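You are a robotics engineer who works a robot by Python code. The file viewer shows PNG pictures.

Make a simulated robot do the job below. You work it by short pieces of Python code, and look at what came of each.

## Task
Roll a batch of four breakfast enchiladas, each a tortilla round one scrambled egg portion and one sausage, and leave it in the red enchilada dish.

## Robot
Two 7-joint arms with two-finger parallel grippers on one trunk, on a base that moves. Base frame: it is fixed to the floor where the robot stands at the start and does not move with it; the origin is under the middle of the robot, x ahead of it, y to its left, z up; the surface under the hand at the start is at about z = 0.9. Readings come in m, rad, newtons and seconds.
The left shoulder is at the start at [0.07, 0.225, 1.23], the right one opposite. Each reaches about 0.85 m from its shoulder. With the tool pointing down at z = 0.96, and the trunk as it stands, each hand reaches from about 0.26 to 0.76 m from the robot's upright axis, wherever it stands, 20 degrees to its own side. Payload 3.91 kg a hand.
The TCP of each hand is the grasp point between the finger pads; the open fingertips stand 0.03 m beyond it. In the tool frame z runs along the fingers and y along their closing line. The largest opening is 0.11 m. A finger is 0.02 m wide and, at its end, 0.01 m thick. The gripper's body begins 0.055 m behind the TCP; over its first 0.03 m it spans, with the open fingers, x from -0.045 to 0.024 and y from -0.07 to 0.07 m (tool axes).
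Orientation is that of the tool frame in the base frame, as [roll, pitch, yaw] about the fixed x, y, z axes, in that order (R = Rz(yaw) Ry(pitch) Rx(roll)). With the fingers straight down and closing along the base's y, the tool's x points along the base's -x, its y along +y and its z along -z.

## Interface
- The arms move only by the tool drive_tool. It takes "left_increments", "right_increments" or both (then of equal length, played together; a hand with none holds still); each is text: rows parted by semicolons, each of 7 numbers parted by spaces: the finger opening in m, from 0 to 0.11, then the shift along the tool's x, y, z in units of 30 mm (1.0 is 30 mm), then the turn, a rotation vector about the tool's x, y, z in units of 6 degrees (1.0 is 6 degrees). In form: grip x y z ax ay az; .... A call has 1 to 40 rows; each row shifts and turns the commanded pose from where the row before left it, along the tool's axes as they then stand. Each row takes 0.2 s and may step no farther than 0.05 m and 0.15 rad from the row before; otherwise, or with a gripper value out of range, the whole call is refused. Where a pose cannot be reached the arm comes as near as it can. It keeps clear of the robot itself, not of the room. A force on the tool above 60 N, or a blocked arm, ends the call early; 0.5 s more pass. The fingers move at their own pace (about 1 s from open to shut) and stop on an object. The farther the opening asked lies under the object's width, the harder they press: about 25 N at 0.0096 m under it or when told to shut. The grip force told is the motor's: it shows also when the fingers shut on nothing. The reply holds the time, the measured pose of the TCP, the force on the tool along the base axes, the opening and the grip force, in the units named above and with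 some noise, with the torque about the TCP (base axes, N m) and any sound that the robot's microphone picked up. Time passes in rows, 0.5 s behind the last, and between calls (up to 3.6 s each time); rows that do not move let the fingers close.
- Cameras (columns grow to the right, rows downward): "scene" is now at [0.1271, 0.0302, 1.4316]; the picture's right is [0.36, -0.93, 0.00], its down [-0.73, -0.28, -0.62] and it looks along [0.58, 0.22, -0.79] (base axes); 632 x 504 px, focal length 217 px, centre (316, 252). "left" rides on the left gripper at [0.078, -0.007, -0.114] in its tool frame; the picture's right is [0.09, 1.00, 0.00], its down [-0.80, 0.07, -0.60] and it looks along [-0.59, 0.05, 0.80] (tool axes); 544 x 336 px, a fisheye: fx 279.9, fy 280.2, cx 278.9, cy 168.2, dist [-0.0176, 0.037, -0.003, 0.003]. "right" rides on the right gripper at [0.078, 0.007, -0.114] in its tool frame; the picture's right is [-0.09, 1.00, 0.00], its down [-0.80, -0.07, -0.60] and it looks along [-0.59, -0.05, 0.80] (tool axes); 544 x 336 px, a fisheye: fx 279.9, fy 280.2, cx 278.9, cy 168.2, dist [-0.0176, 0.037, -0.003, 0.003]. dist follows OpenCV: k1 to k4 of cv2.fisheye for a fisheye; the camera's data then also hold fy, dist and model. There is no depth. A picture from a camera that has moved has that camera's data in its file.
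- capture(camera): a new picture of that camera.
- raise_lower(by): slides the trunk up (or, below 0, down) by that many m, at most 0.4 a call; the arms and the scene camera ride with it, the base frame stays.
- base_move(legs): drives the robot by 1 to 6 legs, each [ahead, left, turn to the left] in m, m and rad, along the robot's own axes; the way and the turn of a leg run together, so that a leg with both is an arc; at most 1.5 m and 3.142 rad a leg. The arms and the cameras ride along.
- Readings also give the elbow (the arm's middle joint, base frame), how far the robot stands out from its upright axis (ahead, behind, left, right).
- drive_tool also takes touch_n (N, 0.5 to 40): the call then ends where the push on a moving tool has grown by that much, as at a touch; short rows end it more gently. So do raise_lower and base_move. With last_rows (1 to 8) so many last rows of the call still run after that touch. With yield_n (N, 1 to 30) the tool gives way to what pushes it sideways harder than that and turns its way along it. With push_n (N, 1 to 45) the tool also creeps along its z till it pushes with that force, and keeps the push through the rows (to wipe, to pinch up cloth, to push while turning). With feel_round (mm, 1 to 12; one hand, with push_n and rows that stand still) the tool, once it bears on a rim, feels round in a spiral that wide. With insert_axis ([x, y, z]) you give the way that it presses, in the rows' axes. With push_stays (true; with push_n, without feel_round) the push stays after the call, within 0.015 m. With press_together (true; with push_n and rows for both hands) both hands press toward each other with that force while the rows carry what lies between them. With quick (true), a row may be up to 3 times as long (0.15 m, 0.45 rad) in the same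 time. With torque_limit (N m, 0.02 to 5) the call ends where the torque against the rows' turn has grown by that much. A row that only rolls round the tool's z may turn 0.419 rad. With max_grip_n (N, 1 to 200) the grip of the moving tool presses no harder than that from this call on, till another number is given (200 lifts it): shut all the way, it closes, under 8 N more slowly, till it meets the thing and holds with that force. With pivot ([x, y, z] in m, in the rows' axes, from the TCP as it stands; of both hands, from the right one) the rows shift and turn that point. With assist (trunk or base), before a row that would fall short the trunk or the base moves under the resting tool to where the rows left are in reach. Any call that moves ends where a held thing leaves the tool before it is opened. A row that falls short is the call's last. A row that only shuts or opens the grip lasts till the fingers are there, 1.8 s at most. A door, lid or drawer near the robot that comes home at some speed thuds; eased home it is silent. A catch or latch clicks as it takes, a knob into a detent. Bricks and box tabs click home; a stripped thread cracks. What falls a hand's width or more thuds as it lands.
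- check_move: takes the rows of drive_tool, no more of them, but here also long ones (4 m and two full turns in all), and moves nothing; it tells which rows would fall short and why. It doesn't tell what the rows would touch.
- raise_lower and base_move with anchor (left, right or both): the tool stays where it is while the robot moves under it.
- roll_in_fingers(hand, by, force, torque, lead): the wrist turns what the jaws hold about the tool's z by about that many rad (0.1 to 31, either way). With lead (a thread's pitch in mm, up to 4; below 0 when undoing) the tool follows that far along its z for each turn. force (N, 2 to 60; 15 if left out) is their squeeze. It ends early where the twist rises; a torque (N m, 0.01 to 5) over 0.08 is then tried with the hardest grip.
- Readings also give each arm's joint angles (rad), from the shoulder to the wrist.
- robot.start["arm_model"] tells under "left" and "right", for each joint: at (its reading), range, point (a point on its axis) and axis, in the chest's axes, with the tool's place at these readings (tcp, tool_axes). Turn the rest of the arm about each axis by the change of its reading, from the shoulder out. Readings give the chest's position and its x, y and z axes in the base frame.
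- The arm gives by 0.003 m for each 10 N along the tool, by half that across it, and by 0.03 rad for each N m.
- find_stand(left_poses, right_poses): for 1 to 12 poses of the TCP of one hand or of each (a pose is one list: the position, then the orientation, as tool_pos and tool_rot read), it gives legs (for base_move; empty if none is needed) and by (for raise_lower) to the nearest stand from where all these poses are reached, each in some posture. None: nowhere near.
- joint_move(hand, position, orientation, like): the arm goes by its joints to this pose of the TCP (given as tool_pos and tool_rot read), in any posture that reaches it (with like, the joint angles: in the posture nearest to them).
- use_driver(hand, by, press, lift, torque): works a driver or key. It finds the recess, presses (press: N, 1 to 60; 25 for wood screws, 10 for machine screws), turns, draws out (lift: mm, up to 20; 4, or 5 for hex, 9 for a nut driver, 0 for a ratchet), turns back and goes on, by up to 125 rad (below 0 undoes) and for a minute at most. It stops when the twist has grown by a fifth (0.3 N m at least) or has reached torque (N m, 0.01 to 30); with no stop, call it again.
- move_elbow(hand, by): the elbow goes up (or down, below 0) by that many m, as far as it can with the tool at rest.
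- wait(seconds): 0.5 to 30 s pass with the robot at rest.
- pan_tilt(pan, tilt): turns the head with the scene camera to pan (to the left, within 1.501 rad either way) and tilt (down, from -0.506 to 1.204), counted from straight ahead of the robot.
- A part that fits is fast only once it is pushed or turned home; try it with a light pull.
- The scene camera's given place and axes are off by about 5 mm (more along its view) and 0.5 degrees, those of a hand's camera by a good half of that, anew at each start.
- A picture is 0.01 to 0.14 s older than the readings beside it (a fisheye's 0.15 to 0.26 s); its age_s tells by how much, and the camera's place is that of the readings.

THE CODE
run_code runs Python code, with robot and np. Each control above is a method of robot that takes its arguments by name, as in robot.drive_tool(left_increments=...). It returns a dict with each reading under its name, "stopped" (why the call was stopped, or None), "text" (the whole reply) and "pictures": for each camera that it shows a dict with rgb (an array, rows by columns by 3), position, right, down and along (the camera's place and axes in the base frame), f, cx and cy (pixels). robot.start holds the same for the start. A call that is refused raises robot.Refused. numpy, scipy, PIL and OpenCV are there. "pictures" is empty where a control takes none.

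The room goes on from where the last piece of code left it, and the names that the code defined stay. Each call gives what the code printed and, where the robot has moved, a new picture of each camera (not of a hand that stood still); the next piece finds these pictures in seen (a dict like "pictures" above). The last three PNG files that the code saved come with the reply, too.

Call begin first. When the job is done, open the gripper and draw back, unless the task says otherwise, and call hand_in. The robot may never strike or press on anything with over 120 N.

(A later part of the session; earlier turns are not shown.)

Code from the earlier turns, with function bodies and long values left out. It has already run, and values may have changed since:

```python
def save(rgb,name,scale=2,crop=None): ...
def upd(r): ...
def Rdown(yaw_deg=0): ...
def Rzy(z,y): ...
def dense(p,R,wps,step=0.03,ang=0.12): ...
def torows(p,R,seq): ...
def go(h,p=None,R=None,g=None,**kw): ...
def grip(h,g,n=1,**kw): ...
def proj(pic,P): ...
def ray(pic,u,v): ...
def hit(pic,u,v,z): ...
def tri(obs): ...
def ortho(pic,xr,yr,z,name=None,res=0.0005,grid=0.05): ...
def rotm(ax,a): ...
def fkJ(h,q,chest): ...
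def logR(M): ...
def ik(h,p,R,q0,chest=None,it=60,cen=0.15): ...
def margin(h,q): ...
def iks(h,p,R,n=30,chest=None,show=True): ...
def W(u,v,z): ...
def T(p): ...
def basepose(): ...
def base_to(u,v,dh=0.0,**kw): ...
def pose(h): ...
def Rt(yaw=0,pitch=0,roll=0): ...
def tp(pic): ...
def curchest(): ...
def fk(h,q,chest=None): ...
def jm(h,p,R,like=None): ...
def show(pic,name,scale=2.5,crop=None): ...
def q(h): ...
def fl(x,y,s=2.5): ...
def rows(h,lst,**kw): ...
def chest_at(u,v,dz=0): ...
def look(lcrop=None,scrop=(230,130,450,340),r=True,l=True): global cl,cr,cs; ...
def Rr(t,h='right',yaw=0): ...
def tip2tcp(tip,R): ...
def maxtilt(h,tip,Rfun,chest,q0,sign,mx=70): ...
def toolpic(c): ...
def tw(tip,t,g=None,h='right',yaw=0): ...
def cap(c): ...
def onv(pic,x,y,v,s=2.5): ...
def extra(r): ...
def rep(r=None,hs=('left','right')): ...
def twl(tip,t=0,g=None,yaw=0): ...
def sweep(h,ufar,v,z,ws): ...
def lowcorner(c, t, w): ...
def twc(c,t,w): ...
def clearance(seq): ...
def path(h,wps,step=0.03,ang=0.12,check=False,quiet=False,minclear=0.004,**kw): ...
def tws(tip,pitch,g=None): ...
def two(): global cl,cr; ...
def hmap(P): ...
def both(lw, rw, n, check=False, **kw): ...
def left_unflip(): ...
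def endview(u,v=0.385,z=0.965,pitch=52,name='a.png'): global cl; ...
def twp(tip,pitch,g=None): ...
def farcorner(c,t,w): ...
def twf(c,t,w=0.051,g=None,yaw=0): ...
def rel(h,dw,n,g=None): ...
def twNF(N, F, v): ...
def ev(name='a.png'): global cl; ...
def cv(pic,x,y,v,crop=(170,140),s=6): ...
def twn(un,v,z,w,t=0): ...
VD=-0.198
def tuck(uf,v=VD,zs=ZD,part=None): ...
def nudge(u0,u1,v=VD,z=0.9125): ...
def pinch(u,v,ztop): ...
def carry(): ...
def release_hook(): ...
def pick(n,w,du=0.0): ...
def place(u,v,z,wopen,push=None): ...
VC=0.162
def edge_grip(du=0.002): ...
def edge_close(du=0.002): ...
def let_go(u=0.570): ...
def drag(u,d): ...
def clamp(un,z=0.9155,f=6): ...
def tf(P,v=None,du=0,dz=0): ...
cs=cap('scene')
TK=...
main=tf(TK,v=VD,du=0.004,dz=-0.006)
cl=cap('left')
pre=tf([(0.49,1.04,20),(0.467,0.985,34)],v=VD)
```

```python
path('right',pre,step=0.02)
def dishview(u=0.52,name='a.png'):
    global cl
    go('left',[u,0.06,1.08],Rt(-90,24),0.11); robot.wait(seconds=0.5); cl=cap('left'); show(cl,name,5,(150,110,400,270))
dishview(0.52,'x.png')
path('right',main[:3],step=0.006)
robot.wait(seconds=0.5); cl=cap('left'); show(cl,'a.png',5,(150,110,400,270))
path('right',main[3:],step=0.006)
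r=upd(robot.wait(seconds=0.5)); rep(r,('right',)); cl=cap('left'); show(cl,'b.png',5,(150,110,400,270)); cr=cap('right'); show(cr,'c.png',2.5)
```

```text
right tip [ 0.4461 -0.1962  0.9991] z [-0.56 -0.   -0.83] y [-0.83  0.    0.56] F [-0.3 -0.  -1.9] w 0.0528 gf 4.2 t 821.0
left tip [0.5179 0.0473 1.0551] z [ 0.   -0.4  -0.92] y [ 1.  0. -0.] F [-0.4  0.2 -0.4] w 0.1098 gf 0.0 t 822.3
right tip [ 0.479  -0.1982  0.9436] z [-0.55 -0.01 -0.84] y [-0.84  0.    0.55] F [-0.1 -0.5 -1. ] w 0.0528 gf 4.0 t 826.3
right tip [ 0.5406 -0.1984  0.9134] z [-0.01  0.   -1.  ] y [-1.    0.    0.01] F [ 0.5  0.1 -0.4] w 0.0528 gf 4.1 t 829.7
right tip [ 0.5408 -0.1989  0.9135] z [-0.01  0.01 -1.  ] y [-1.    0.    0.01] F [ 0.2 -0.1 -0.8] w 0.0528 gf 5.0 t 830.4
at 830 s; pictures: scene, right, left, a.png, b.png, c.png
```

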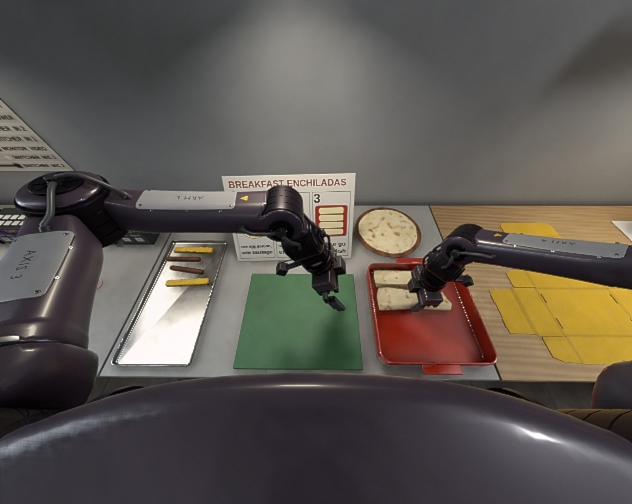

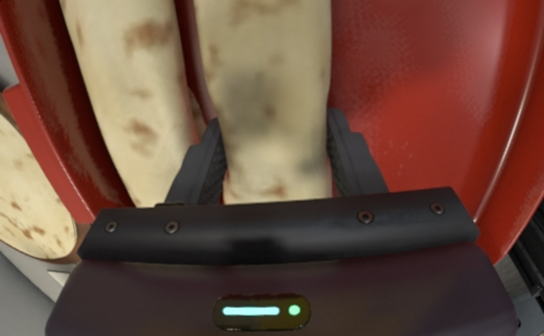

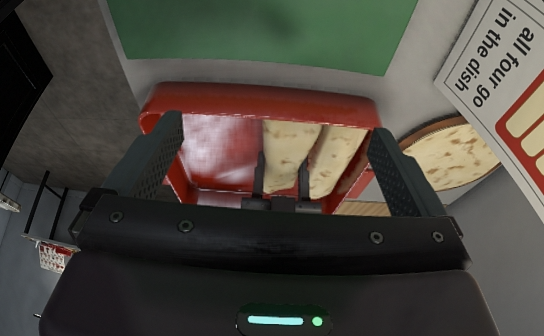

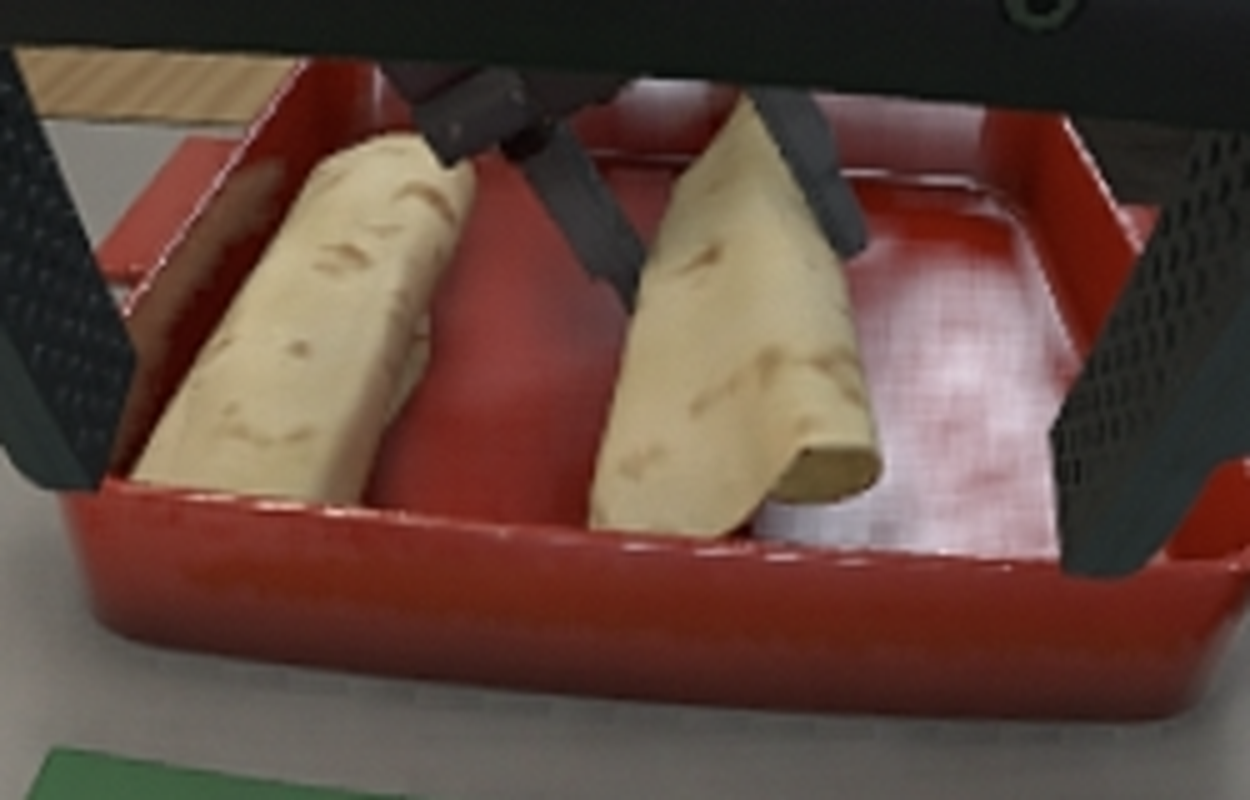

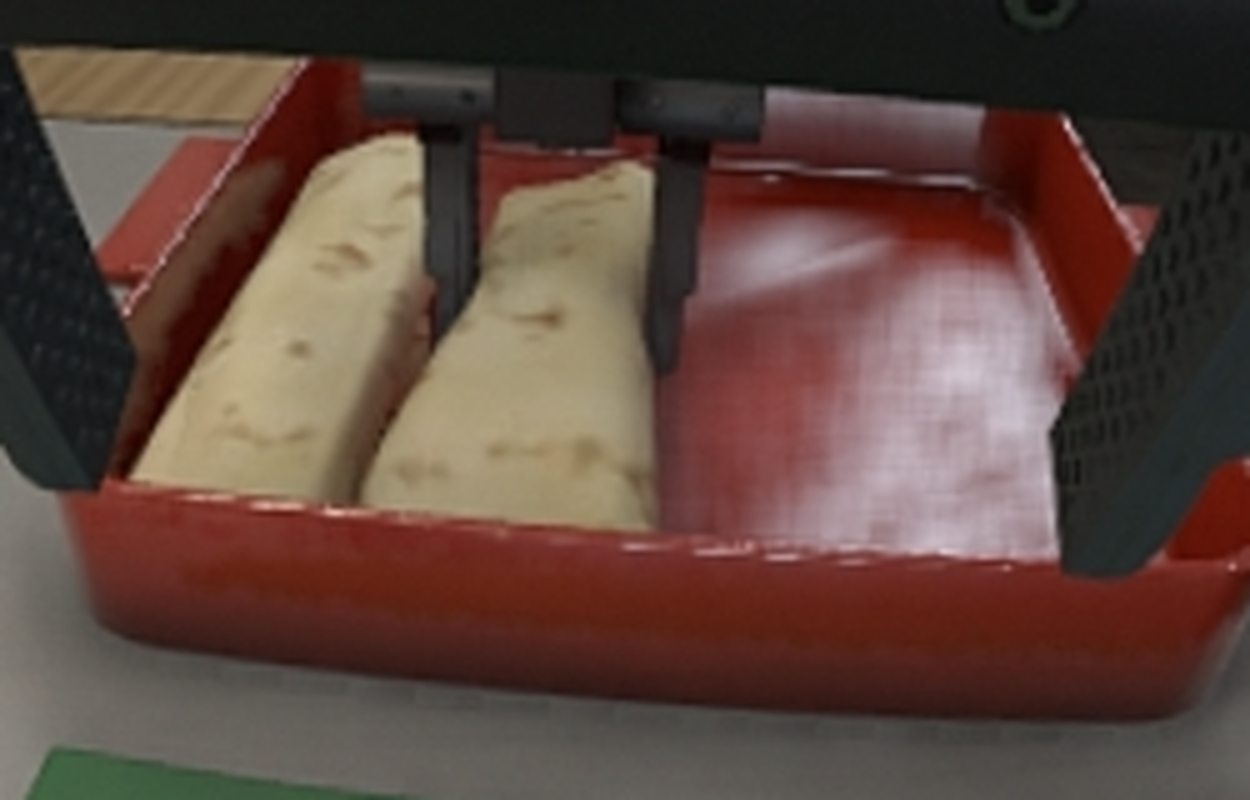

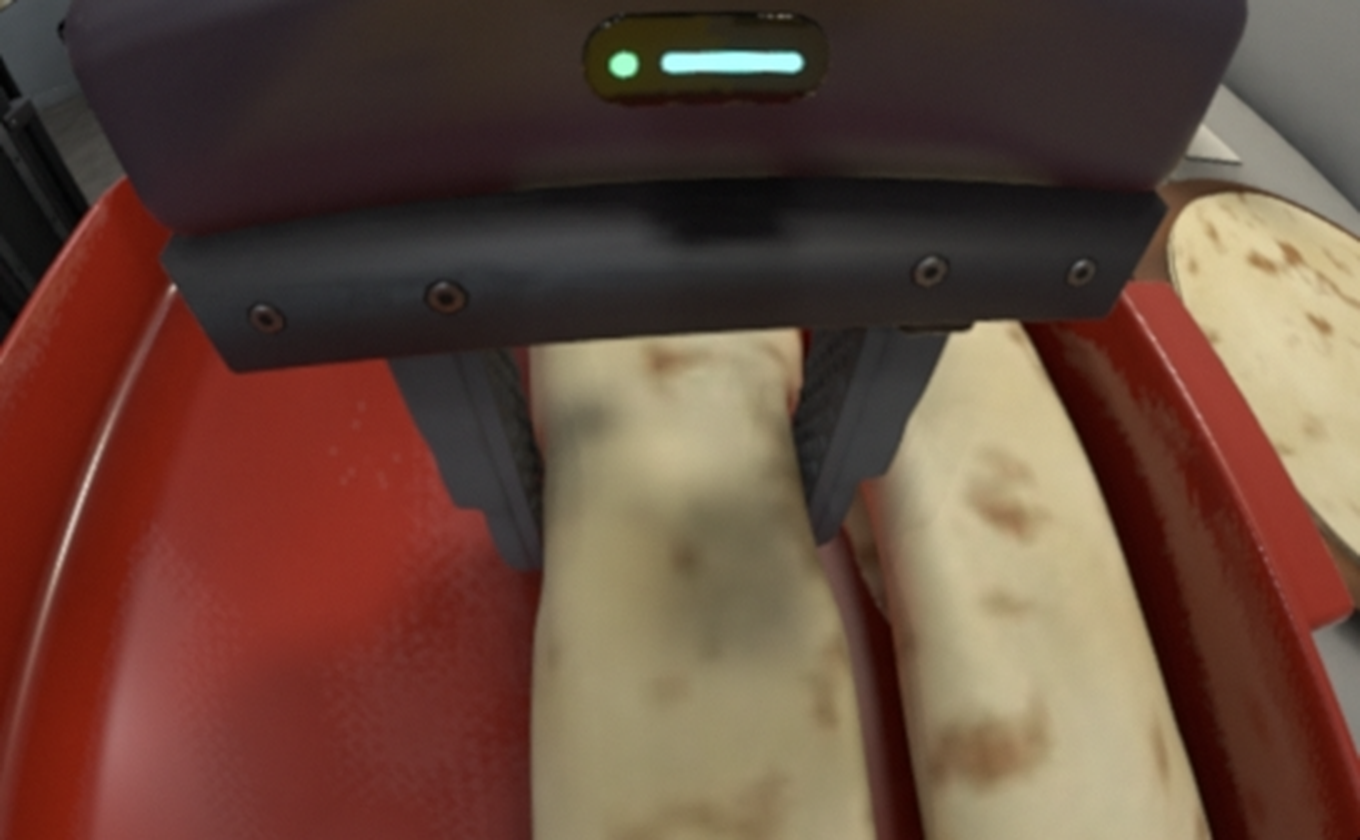

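```python
def drop(u,z=0.911):
    path('right',[tw([u,VD,z],0,0.03)],step=0.002)
    path('right',[tw([u-0.001,VD,z],0,0.058),tw([u-0.002,VD,z],0,0.062),tw([u-0.002,VD,z],0,0.062),tw([u-0.002,VD,0.93],0,0.063),tw([u-0.004,VD,0.975],0,0.07),tw([0.53,VD-0.03,1.05],0,0.11)],step=0.01,max_grip_n=20)
    topdish()
def topdish():
    robot.wait(seconds=0.8)
    cl=cap('left'); show(cl,'a.png',5,(150,110,400,270)); cr=cap('right'); ortho(cr,(0.34,0.68),(-0.36,-0.03),0.918,'c.png',res=0.00035,grid=0.02)
drop(0.545)
```

```text
right tip [ 0.5437 -0.1978  0.9108] z [-0. -0. -1.] y [-1.   -0.01  0.  ] F [-0.5 -0.   1.6] w 0.0532 gf 4.5 t 831.1
right tip [ 0.5306 -0.2278  1.0488] z [ 0.01 -0.01 -1.  ] y [-1.    0.   -0.01] F [-0.1  0.7 -0.3] w 0.1099 gf 0.1 t 835.3
at 836 s; pictures: scene, right, a.png, c.png
```

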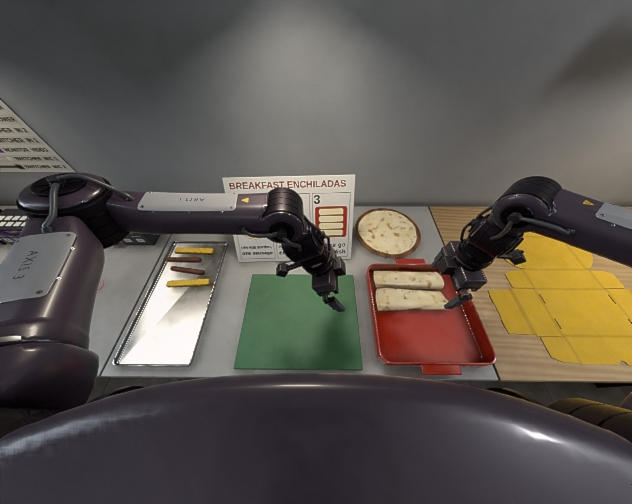

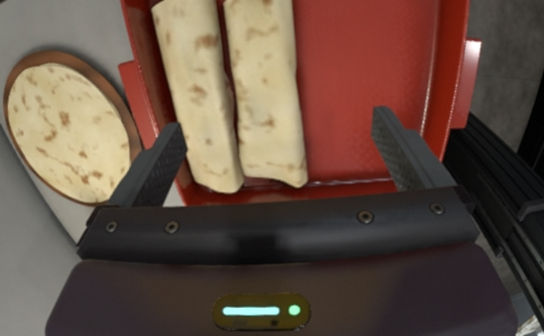

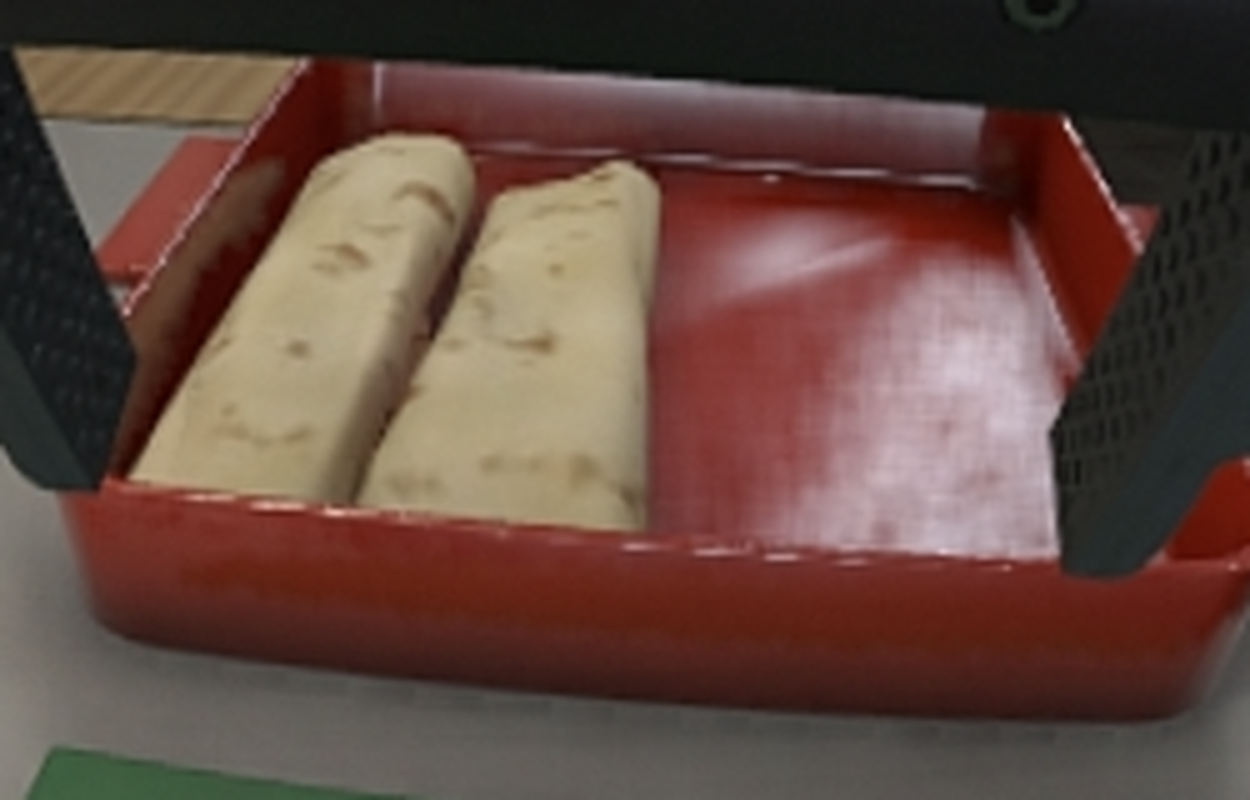

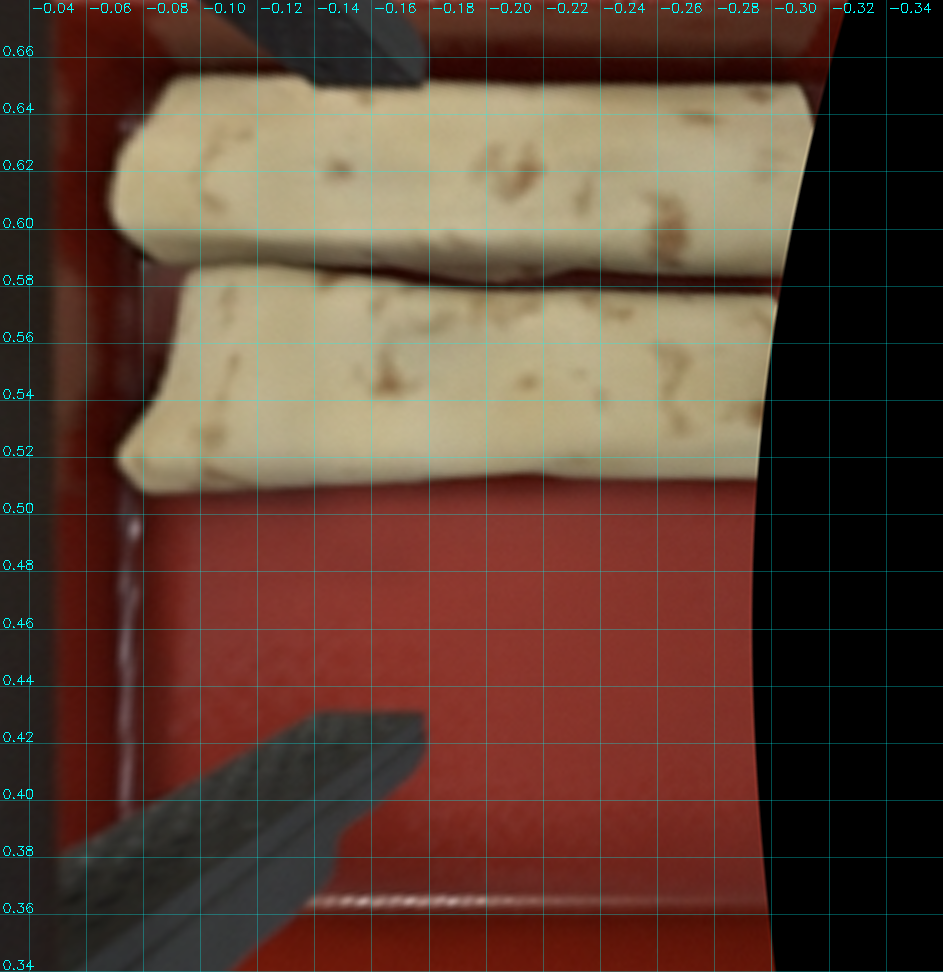

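```python
def nudge(u0,u1,v=VD,z=0.9125,tn=3):
    path('right',[tw([u0,v,1.0],0,0.0),tw([u0,v,0.97],0,0.0)],step=0.03,max_grip_n=200)
    grip('right',0.0,1,max_grip_n=20)
    path('right',[tw([u0,v,z],0,0.0)],step=0.012)
    path('right',[tw([u1,v,z],0,0.0)],step=0.003,touch_n=tn)
    r=upd(robot.wait(seconds=1.0)); rep(r,('right',))
    cl=cap('left'); show(cl,'b.png',5,(150,110,400,270))
    p,R=pose('right')
    path('right',[(p+[-0.008,0,0.002],R,0.0),(p+[-0.012,0,0.06],R,0.0),tw([0.53,VD-0.03,1.05],0,0.11)],step=0.015)
nudge(0.488,0.523,v=-0.17)
topdish()
```

```text
right tip [ 0.4869 -0.1701  0.9712] z [-0.01  0.   -1.  ] y [-1.    0.    0.01] F [-0.5  0.7 -0.9] w 0.0 gf 18.6 t 837.5
right tip [ 0.4867 -0.1698  0.9714] z [-0.01  0.   -1.  ] y [-1.    0.    0.01] F [-0.3  0.6  0.1] w 0.0 gf 18.3 t 837.7
right tip [ 0.4884 -0.1693  0.9117] z [ 0.  0. -1.] y [-1.  0. -0.] F [0.5 0.  0. ] w 0.0 gf 18.2 t 839.3
right tip [ 0.523  -0.1695  0.9127] z [-0. -0. -1.] y [-1. -0.  0.] F [-0.6 -0.4  0.2] w 0.0 gf 18.5 t 842.2
right tip [ 0.5225 -0.1695  0.9127] z [-0. -0. -1.] y [-1. -0.  0.] F [-0.7  0.1  0. ] w 0.0 gf 17.7 t 843.4
right tip [ 0.5305 -0.2294  1.0509] z [ 0. -0. -1.] y [-1. -0. -0.] F [ 0.8 -0.7  0.2] w 0.11 gf 0.1 t 846.3
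at 847 s; pictures: scene, b.png, a.png, c.png
```

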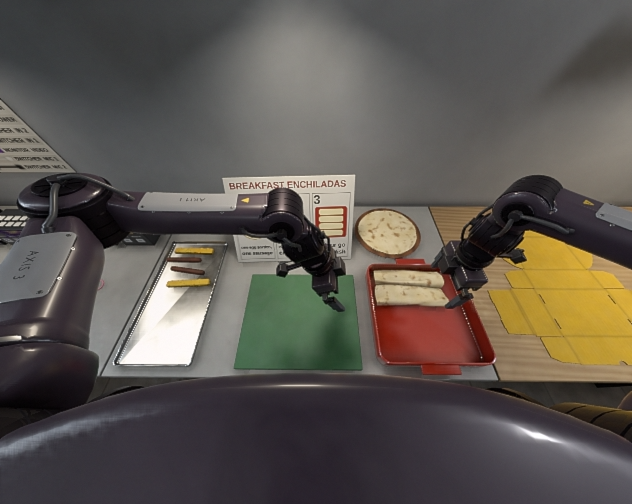

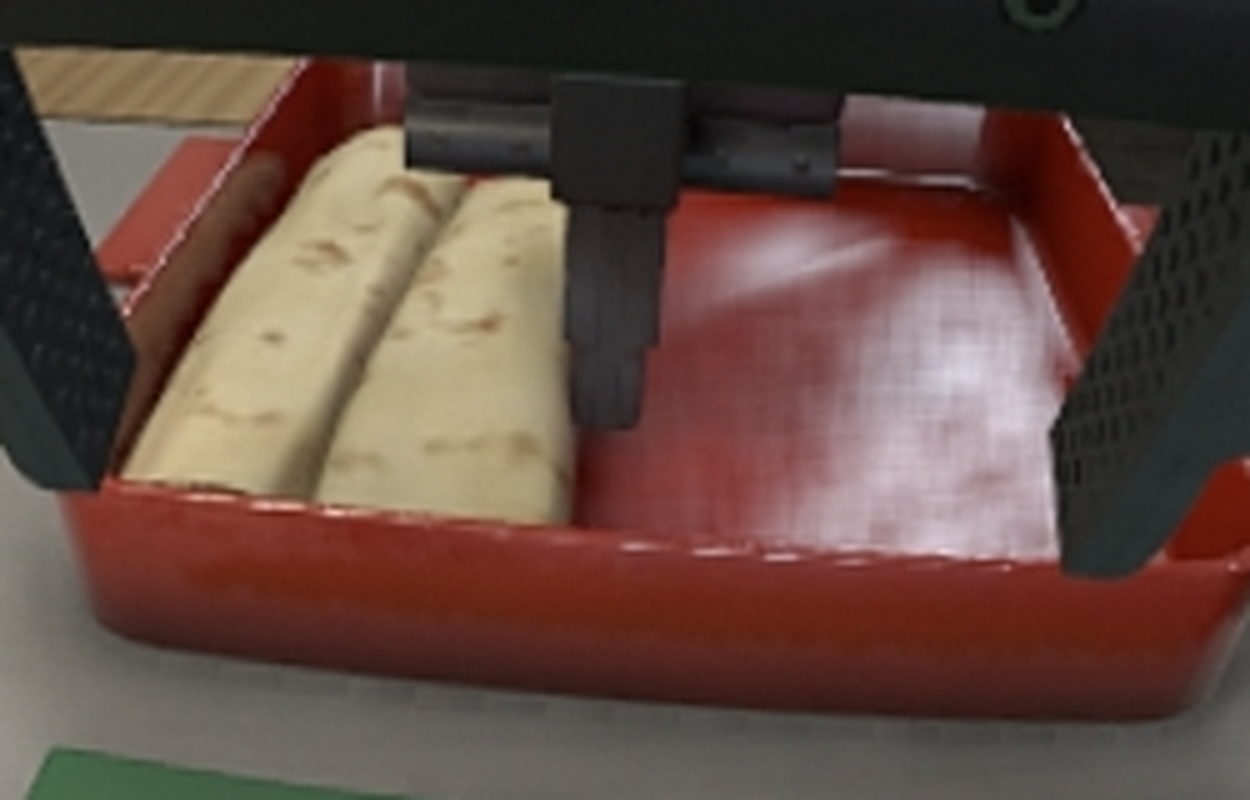

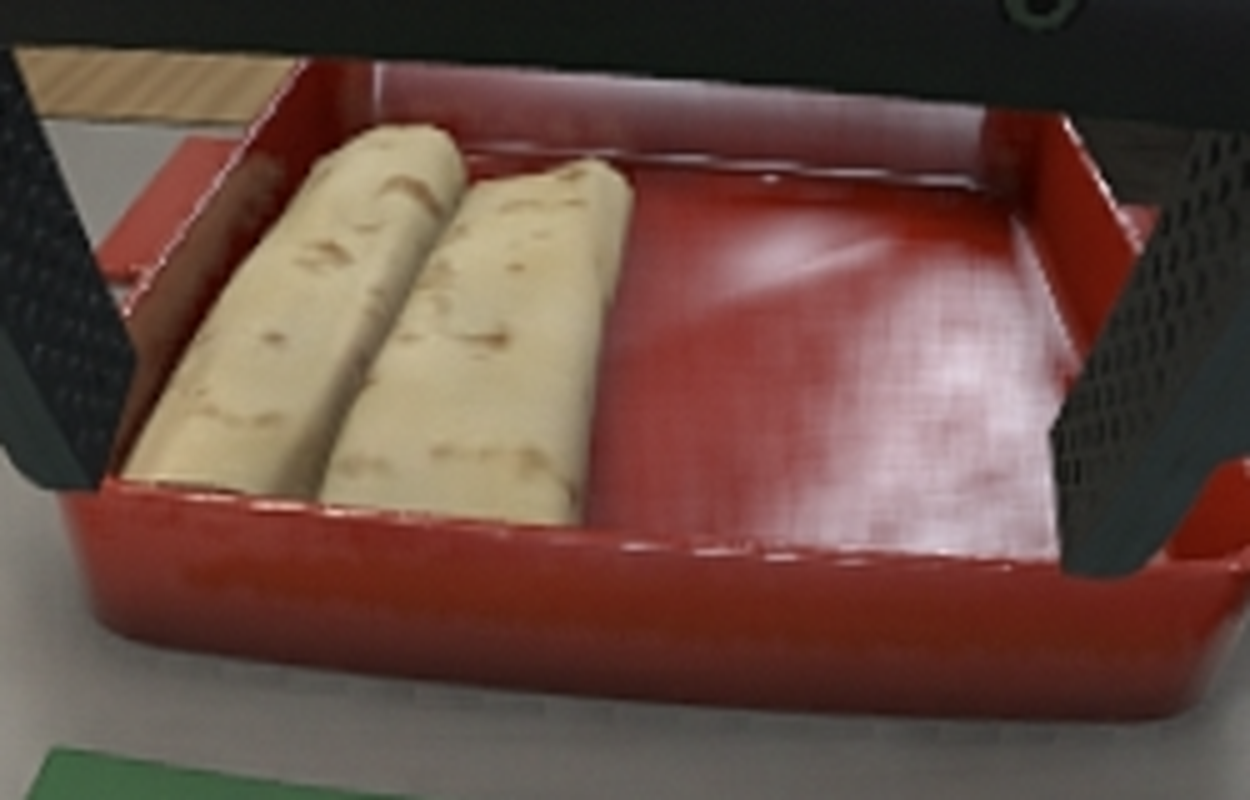

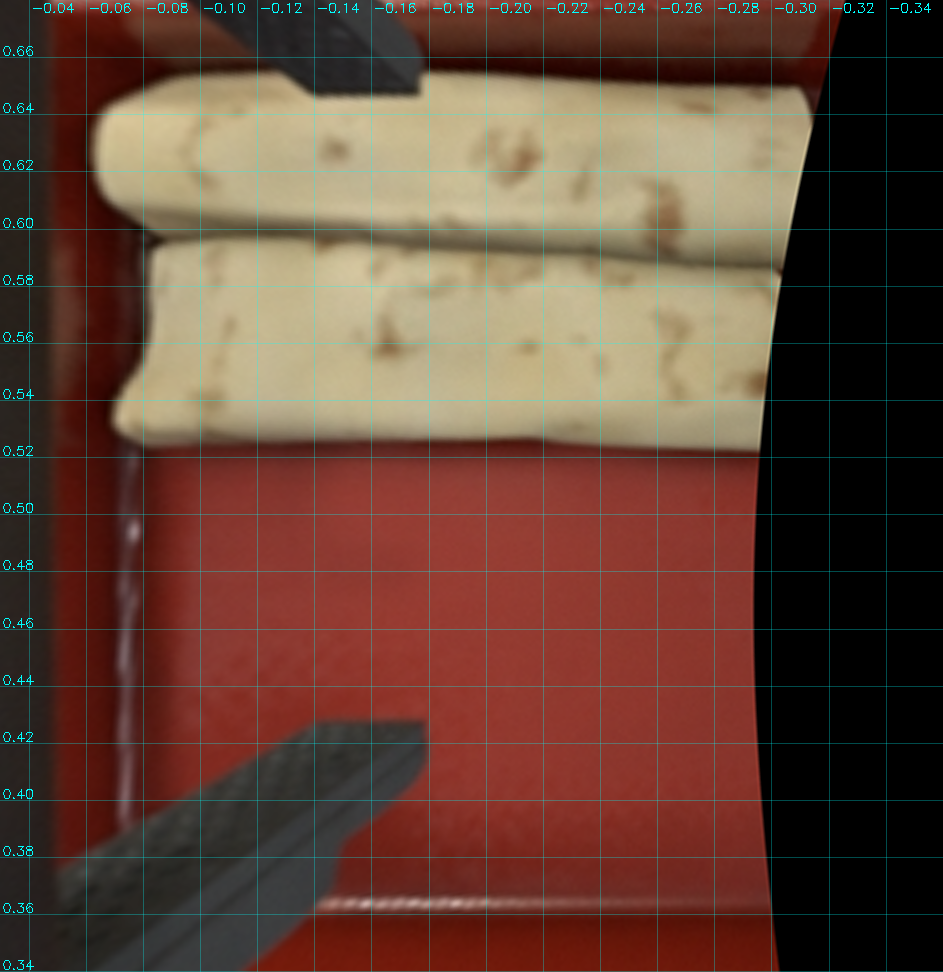

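```python
def to_stack():
    path('left',[([0.50,0.32,1.12],Rt(-90,0),0.11)],step=0.045)
    path('right',[tw([0.60,-0.19,1.08],0,0.11)],step=0.045)
    base_to(0.17,0.08)
    path('right',[tw([0.78,-0.175,1.04],0,0.11)],step=0.04)
    robot.wait(seconds=0.5)
    cr=cap('right'); ortho(cr,(0.68,1.0),(-0.33,-0.02),0.912,'c.png',res=0.0004,grid=0.02)
to_stack()
```

```text
left tip [0.5028 0.3176 1.0893] z [ 0.   -0.01 -1.  ] y [ 1.   -0.01  0.  ] F [ 0.5  0.3 -0.1] w 0.1098 gf 0.1 t 849.2
right tip [ 0.6012 -0.1903  1.0809] z [ 0.  0. -1.] y [-1.  0. -0.] F [-0.5  0.7  0.5] w 0.11 gf 0.1 t 850.7
base [0.1675 0.0812 0.009 ] None
right tip [ 0.7776 -0.1738  1.0409] z [-0.   -0.01 -1.  ] y [-1.  0.  0.] F [0.2 0.7 0.1] w 0.11 gf 0.1 t 854.3
at 855 s; pictures: scene, right, left, c.png
```

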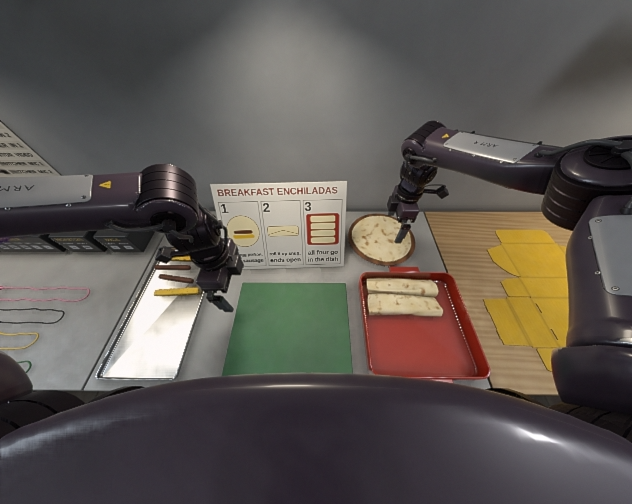

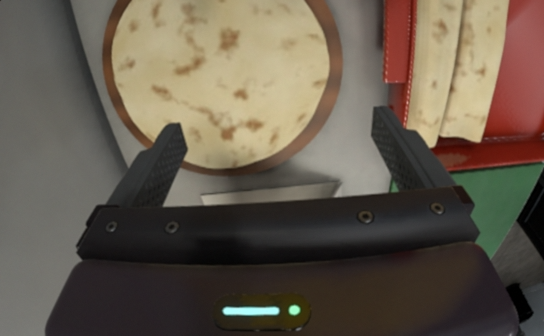

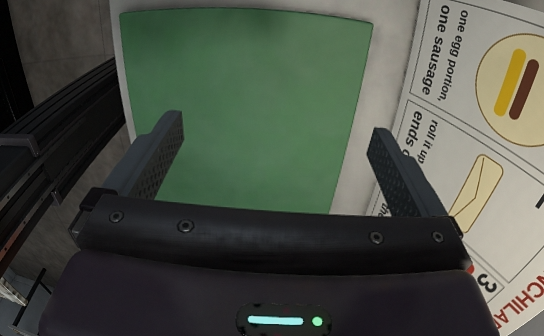

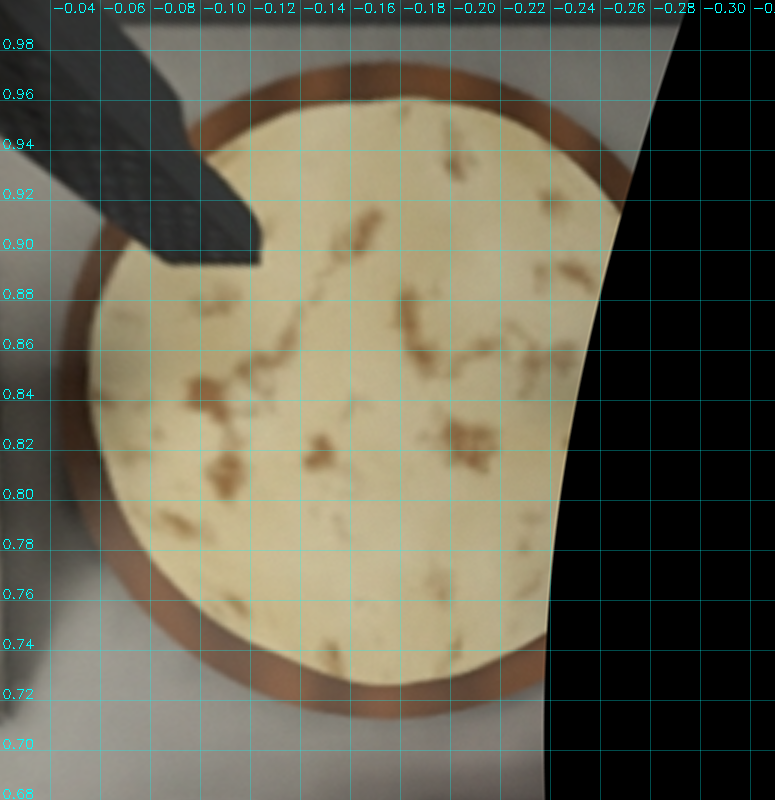

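```python
def pinch(u,v,ztop):
    path('right',[tw([u,v,0.97],0,0.045)],step=0.025,max_grip_n=200)
    grip('right',0.045,1,max_grip_n=20)
    path('right',[tw([u,v,ztop+0.010],0,0.045)],step=0.02)
    r=rows('right',rel('right',[0,0,-0.018],12),touch_n=2)
    ws=[0.045,0.045,0.04,0.035,0.03,0.025,0.02,0.015,0.01,0.005,0.005,0.005]
    rows('right',[[w,0,0,0,0,0,0] for w in ws],push_n=3)
    grip('right',0.0,1,max_grip_n=8)
    p,R=pose('right')
    path('right',[(p+[0.005,0,0.04],R,0.0)],step=0.01)
    cr=cap('right'); show(cr,'b.png',2.5)
pinch(0.765,-0.172,0.912)
```

```text
right tip [ 0.7657 -0.1715  0.9714] z [ 0.01  0.   -1.  ] y [-1.   -0.01 -0.01] F [ 0.1  0.2 -0.2] w 0.0448 gf 0.1 t 856.5
right tip [ 0.7656 -0.1715  0.9714] z [ 0.01  0.   -1.  ] y [-1.   -0.01 -0.01] F [-0.3 -0.  -0.3] w 0.0448 gf 0.1 t 856.8
right tip [ 0.7645 -0.1718  0.9222] z [-0.  0. -1.] y [-1.  0.  0.] F [0.3 0.3 0.7] w 0.0448 gf 0.0 t 857.9
right tip [ 0.7638 -0.1709  0.913 ] z [-0.  0. -1.] y [-1.  0.  0.] F [-0.4  0.8  1.2] w 0.0448 gf 0.1 t 860.0
   >> stopped in row 8 (right hand): the force on the tool changed by as much as was asked; the commanded pose now lies on the row's line, as far along as the tool got
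right tip [ 0.764  -0.171   0.9129] z [ 0. -0. -1.] y [-1.    0.01 -0.  ] F [0.3 0.  3. ] w 0.0054 gf 1.2 t 864.8
right tip [ 0.764  -0.1711  0.9129] z [ 0.  0. -1.] y [-1.    0.01 -0.  ] F [0.8 0.2 2.5] w 0.004 gf 7.5 t 866.6
right tip [ 0.7673 -0.1712  0.9522] z [-0.  0. -1.] y [-1.  0.  0.] F [ 0.1 -0.6 -1.2] w 0.004 gf 7.2 t 868.1
at 868 s; pictures: scene, right, b.png
```

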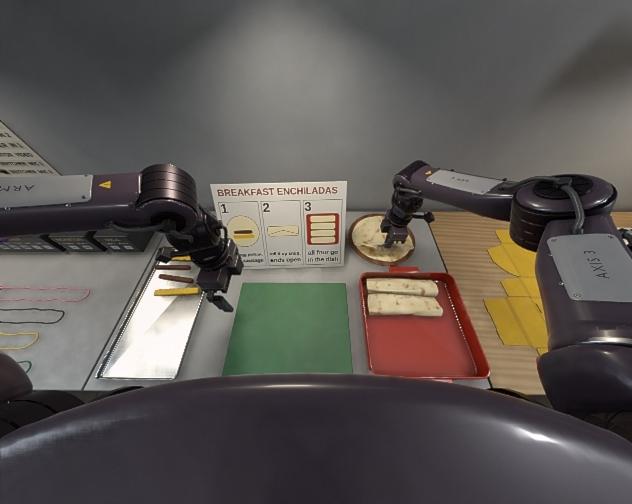

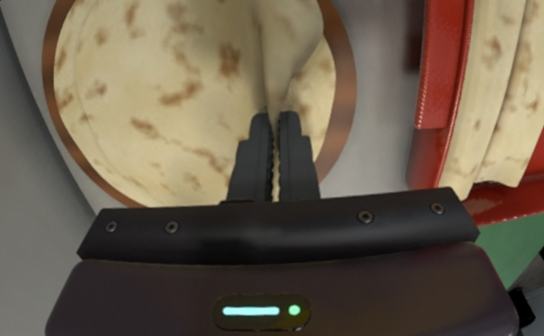

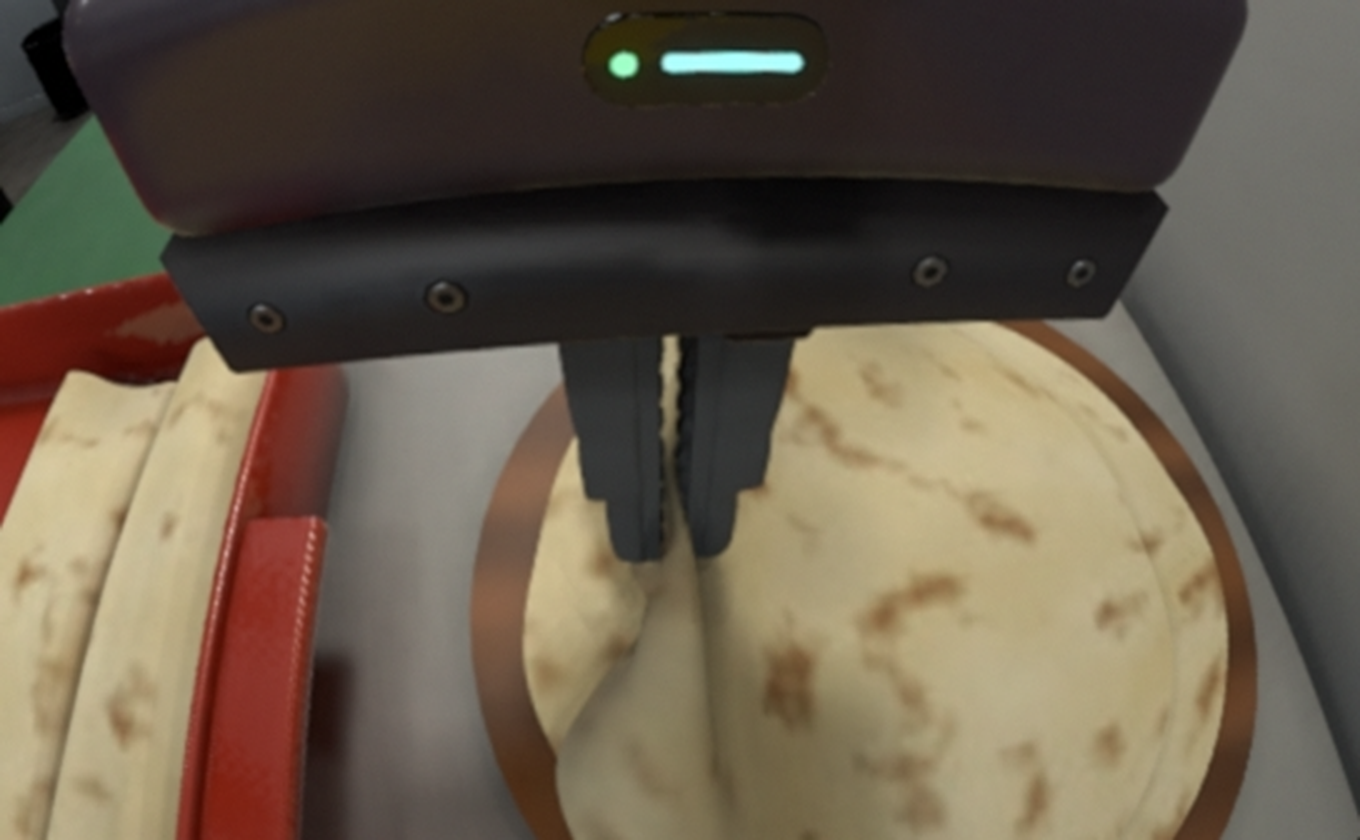

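```python
carry()
path('left',[([0.33,0.50,1.03],Rt(-90,45),0.11)],step=0.04)
robot.wait(seconds=1)
cl=cap('left'); show(cl,'b.png',2)
```

```text
right tip [ 0.792  -0.1746  1.1858] z [-0.  0. -1.] y [-1.  0.  0.] F [-1.1 -0.6 -0.4] w 0.004 gf 7.5 t 873.2
right tip [ 0.5602 -0.0594  1.1833] z [-0.  0. -1.] y [-1.    0.01  0.  ] F [ 0.5 -0.5  0. ] w 0.004 gf 6.7 t 878.1
base [-0.0331  0.2769  0.006 ] None
right tip [0.2641 0.1633 1.0607] z [ 0.  0. -1.] y [-1.  0. -0.] F [ 0.1  0.7 -0.4] w 0.004 gf 7.2 t 884.3
left tip [0.3312 0.4787 1.0079] z [ 0.   -0.71 -0.71] y [1. 0. 0.] F [-0.6 -0.5  0. ] w 0.1098 gf 0.0 t 887.1
at 889 s; pictures: scene, right, left, a.png, b.png
```

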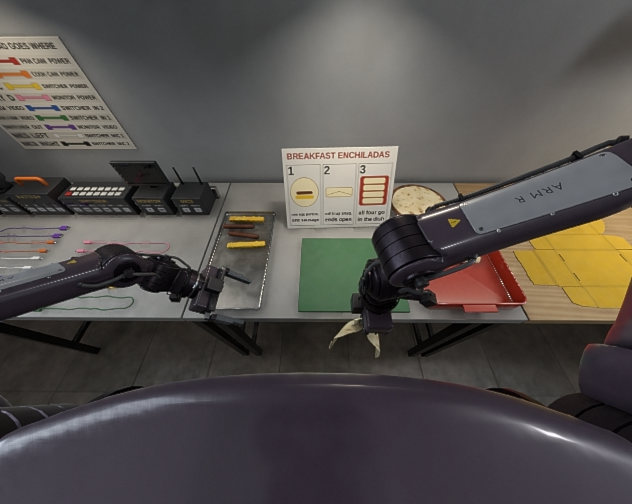

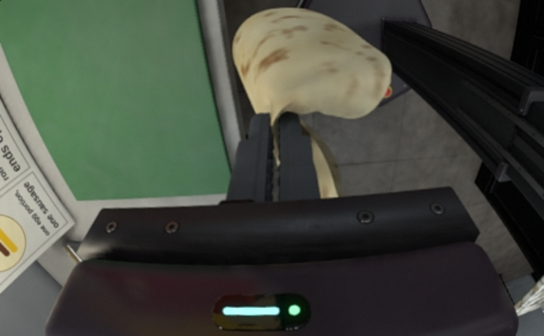

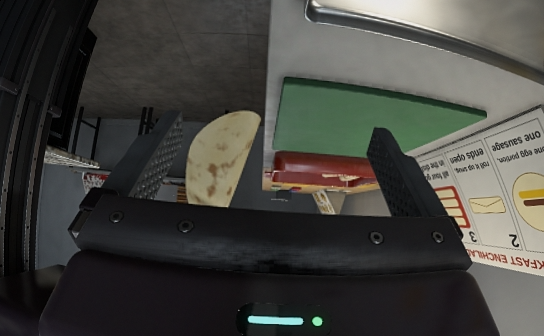

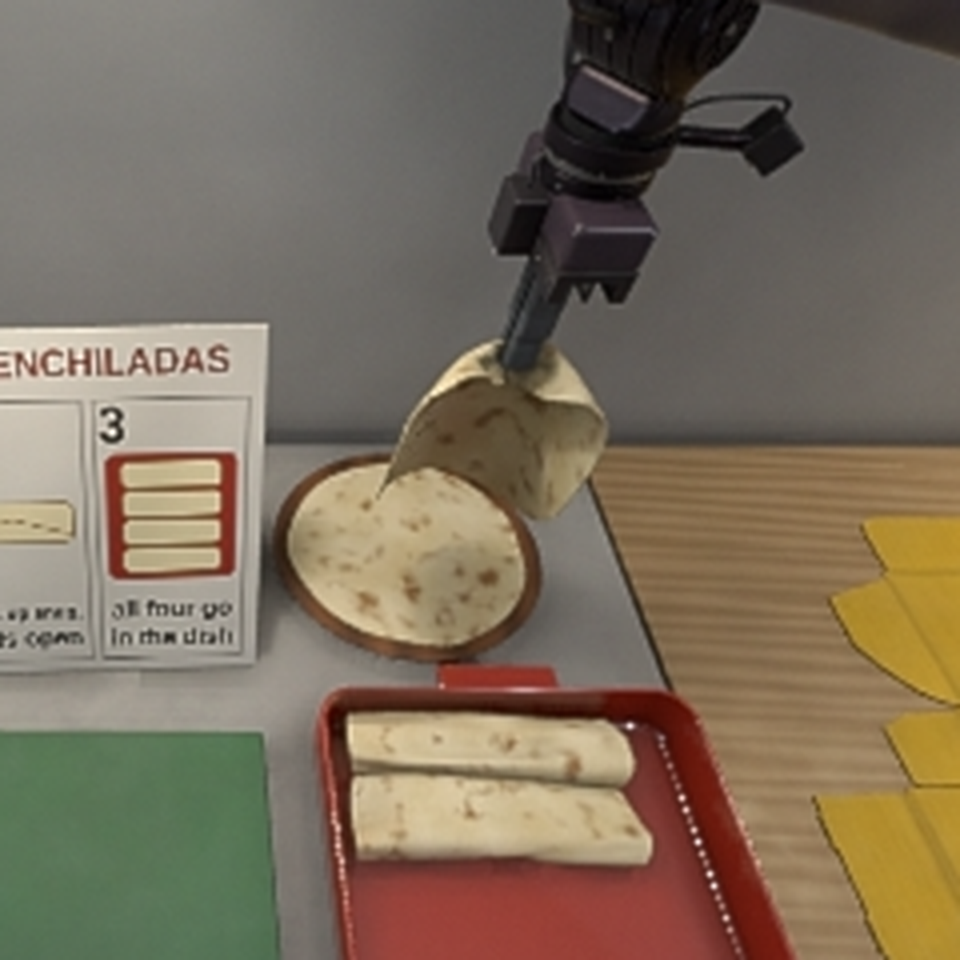

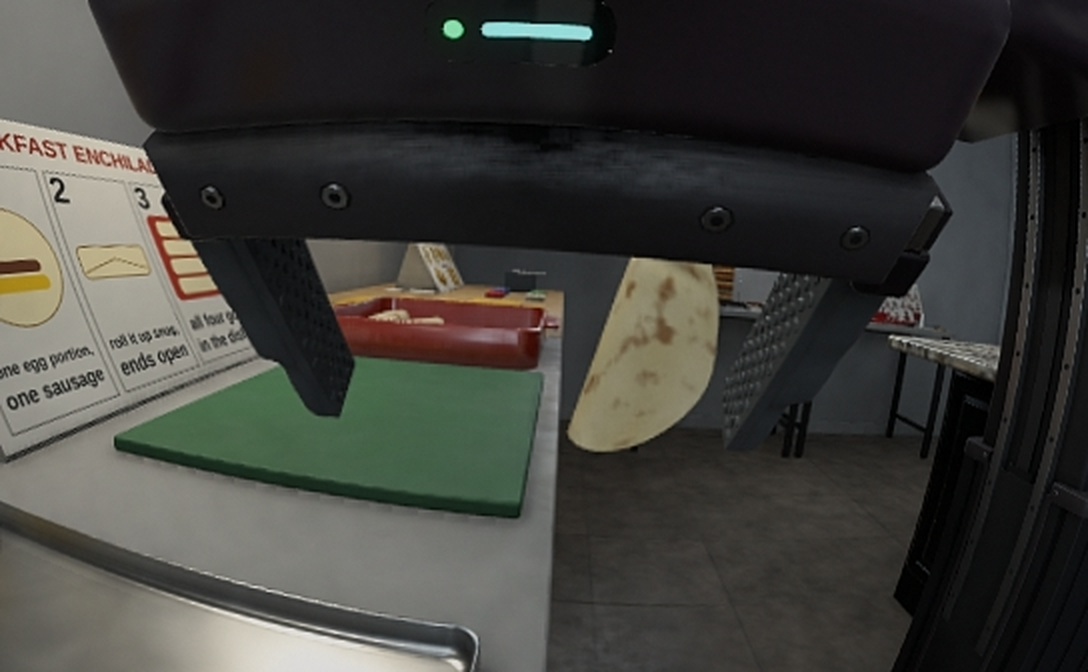

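```python
def lay():
    path('right',[tw([0.31,0.165,1.05],0,0.0),tw([0.36,0.165,1.035],0,0.0)],step=0.012)
    path('right',[tw([0.42,0.165,0.99],10,0.0),tw([0.465,0.165,0.945],20,0.0),tw([0.483,0.165,0.935],25,0.0)],step=0.012)
    robot.wait(seconds=0.5)
    cs=cap('scene'); ortho(cs,(0.28,0.58),(0.0,0.33),0.912,'a.png',res=0.0004,grid=0.02)
lay()
```

```text
right tip [0.3588 0.1669 1.0353] z [-0. -0. -1.] y [-1. -0.  0.] F [-0.2  0.4 -0.6] w 0.004 gf 7.2 t 894.9
right tip [0.4838 0.1634 0.9326] z [-0.42  0.   -0.91] y [-0.91  0.    0.42] F [ 0.3  0.5 -0.4] w 0.004 gf 6.8 t 899.2
at 900 s; pictures: scene, right, a.png
```

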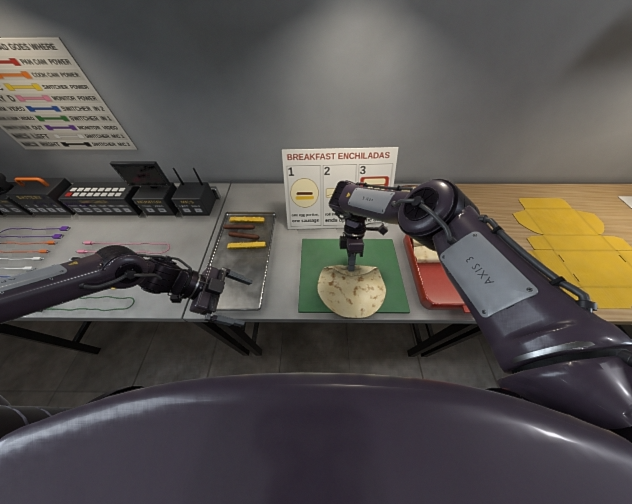

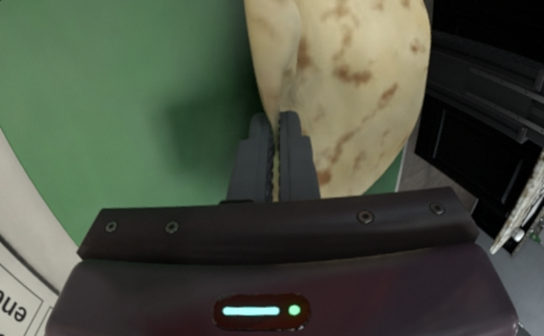

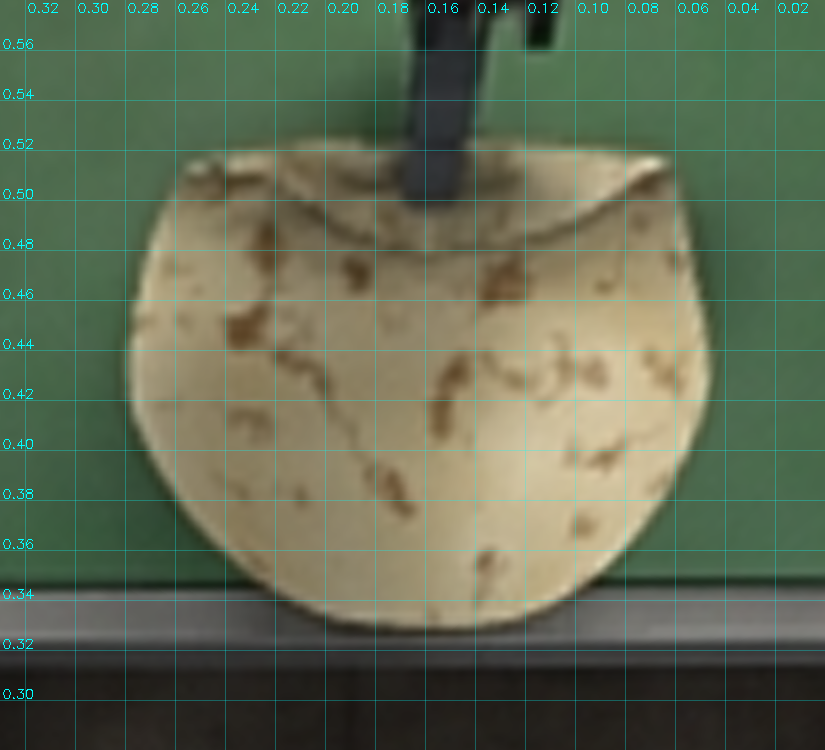

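```python
def after_lay():
    release_hook()
    base_to(0.05,0.28)
    path('right',[tw([0.42,0.13,1.04],0,0.11)],step=0.04)
    endview(0.46,0.385,0.965,52,'a.png')
    cr=cap('right'); ortho(cr,(0.30,0.56),(0.02,0.31),0.913,'b.png',res=0.0003,grid=0.01)
    path('right',[tw([0.46,-0.02,1.06],0,0.11)],step=0.045)
    path('left',[([0.47,0.40,1.05],Rt(-90,30),0.11),twl([0.65,0.585,1.03],0,0.11)],step=0.04)
    robot.wait(seconds=0.5)
    cl=cap('left'); ortho(cl,(0.56,0.78),(0.45,0.70),0.914,'c.png',res=0.0003,grid=0.01)
after_lay()
```

```text
right tip [0.4379 0.1642 1.0315] z [-0.  0. -1.] y [-1. -0.  0.] F [ 0.7  0.5 -0.3] w 0.11 gf 0.0 t 903.7
base [0.0526 0.281  0.003 ] None
right tip [0.4191 0.1287 1.0389] z [-0.  0. -1.] y [-1. -0.  0.] F [-0.1  0.   0.3] w 0.11 gf 0.1 t 906.7
left tip [0.459  0.3605 0.9478] z [-0.01 -0.79 -0.62] y [ 1. -0. -0.] F [-0.8 -0.1 -0.2] w 0.1098 gf 0.0 t 908.9
right tip [ 0.4593 -0.0196  1.0597] z [ 0.01 -0.   -1.  ] y [-1.   -0.   -0.01] F [-0.4  0.1  0.1] w 0.11 gf 0.2 t 911.3
left tip [0.6508 0.5856 1.0299] z [ 0.  0. -1.] y [1.   0.01 0.  ] F [-0.5 -0.3 -0.2] w 0.1098 gf 0.0 t 914.5
at 915 s; pictures: scene, right, left, a.png, b.png, c.png
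```

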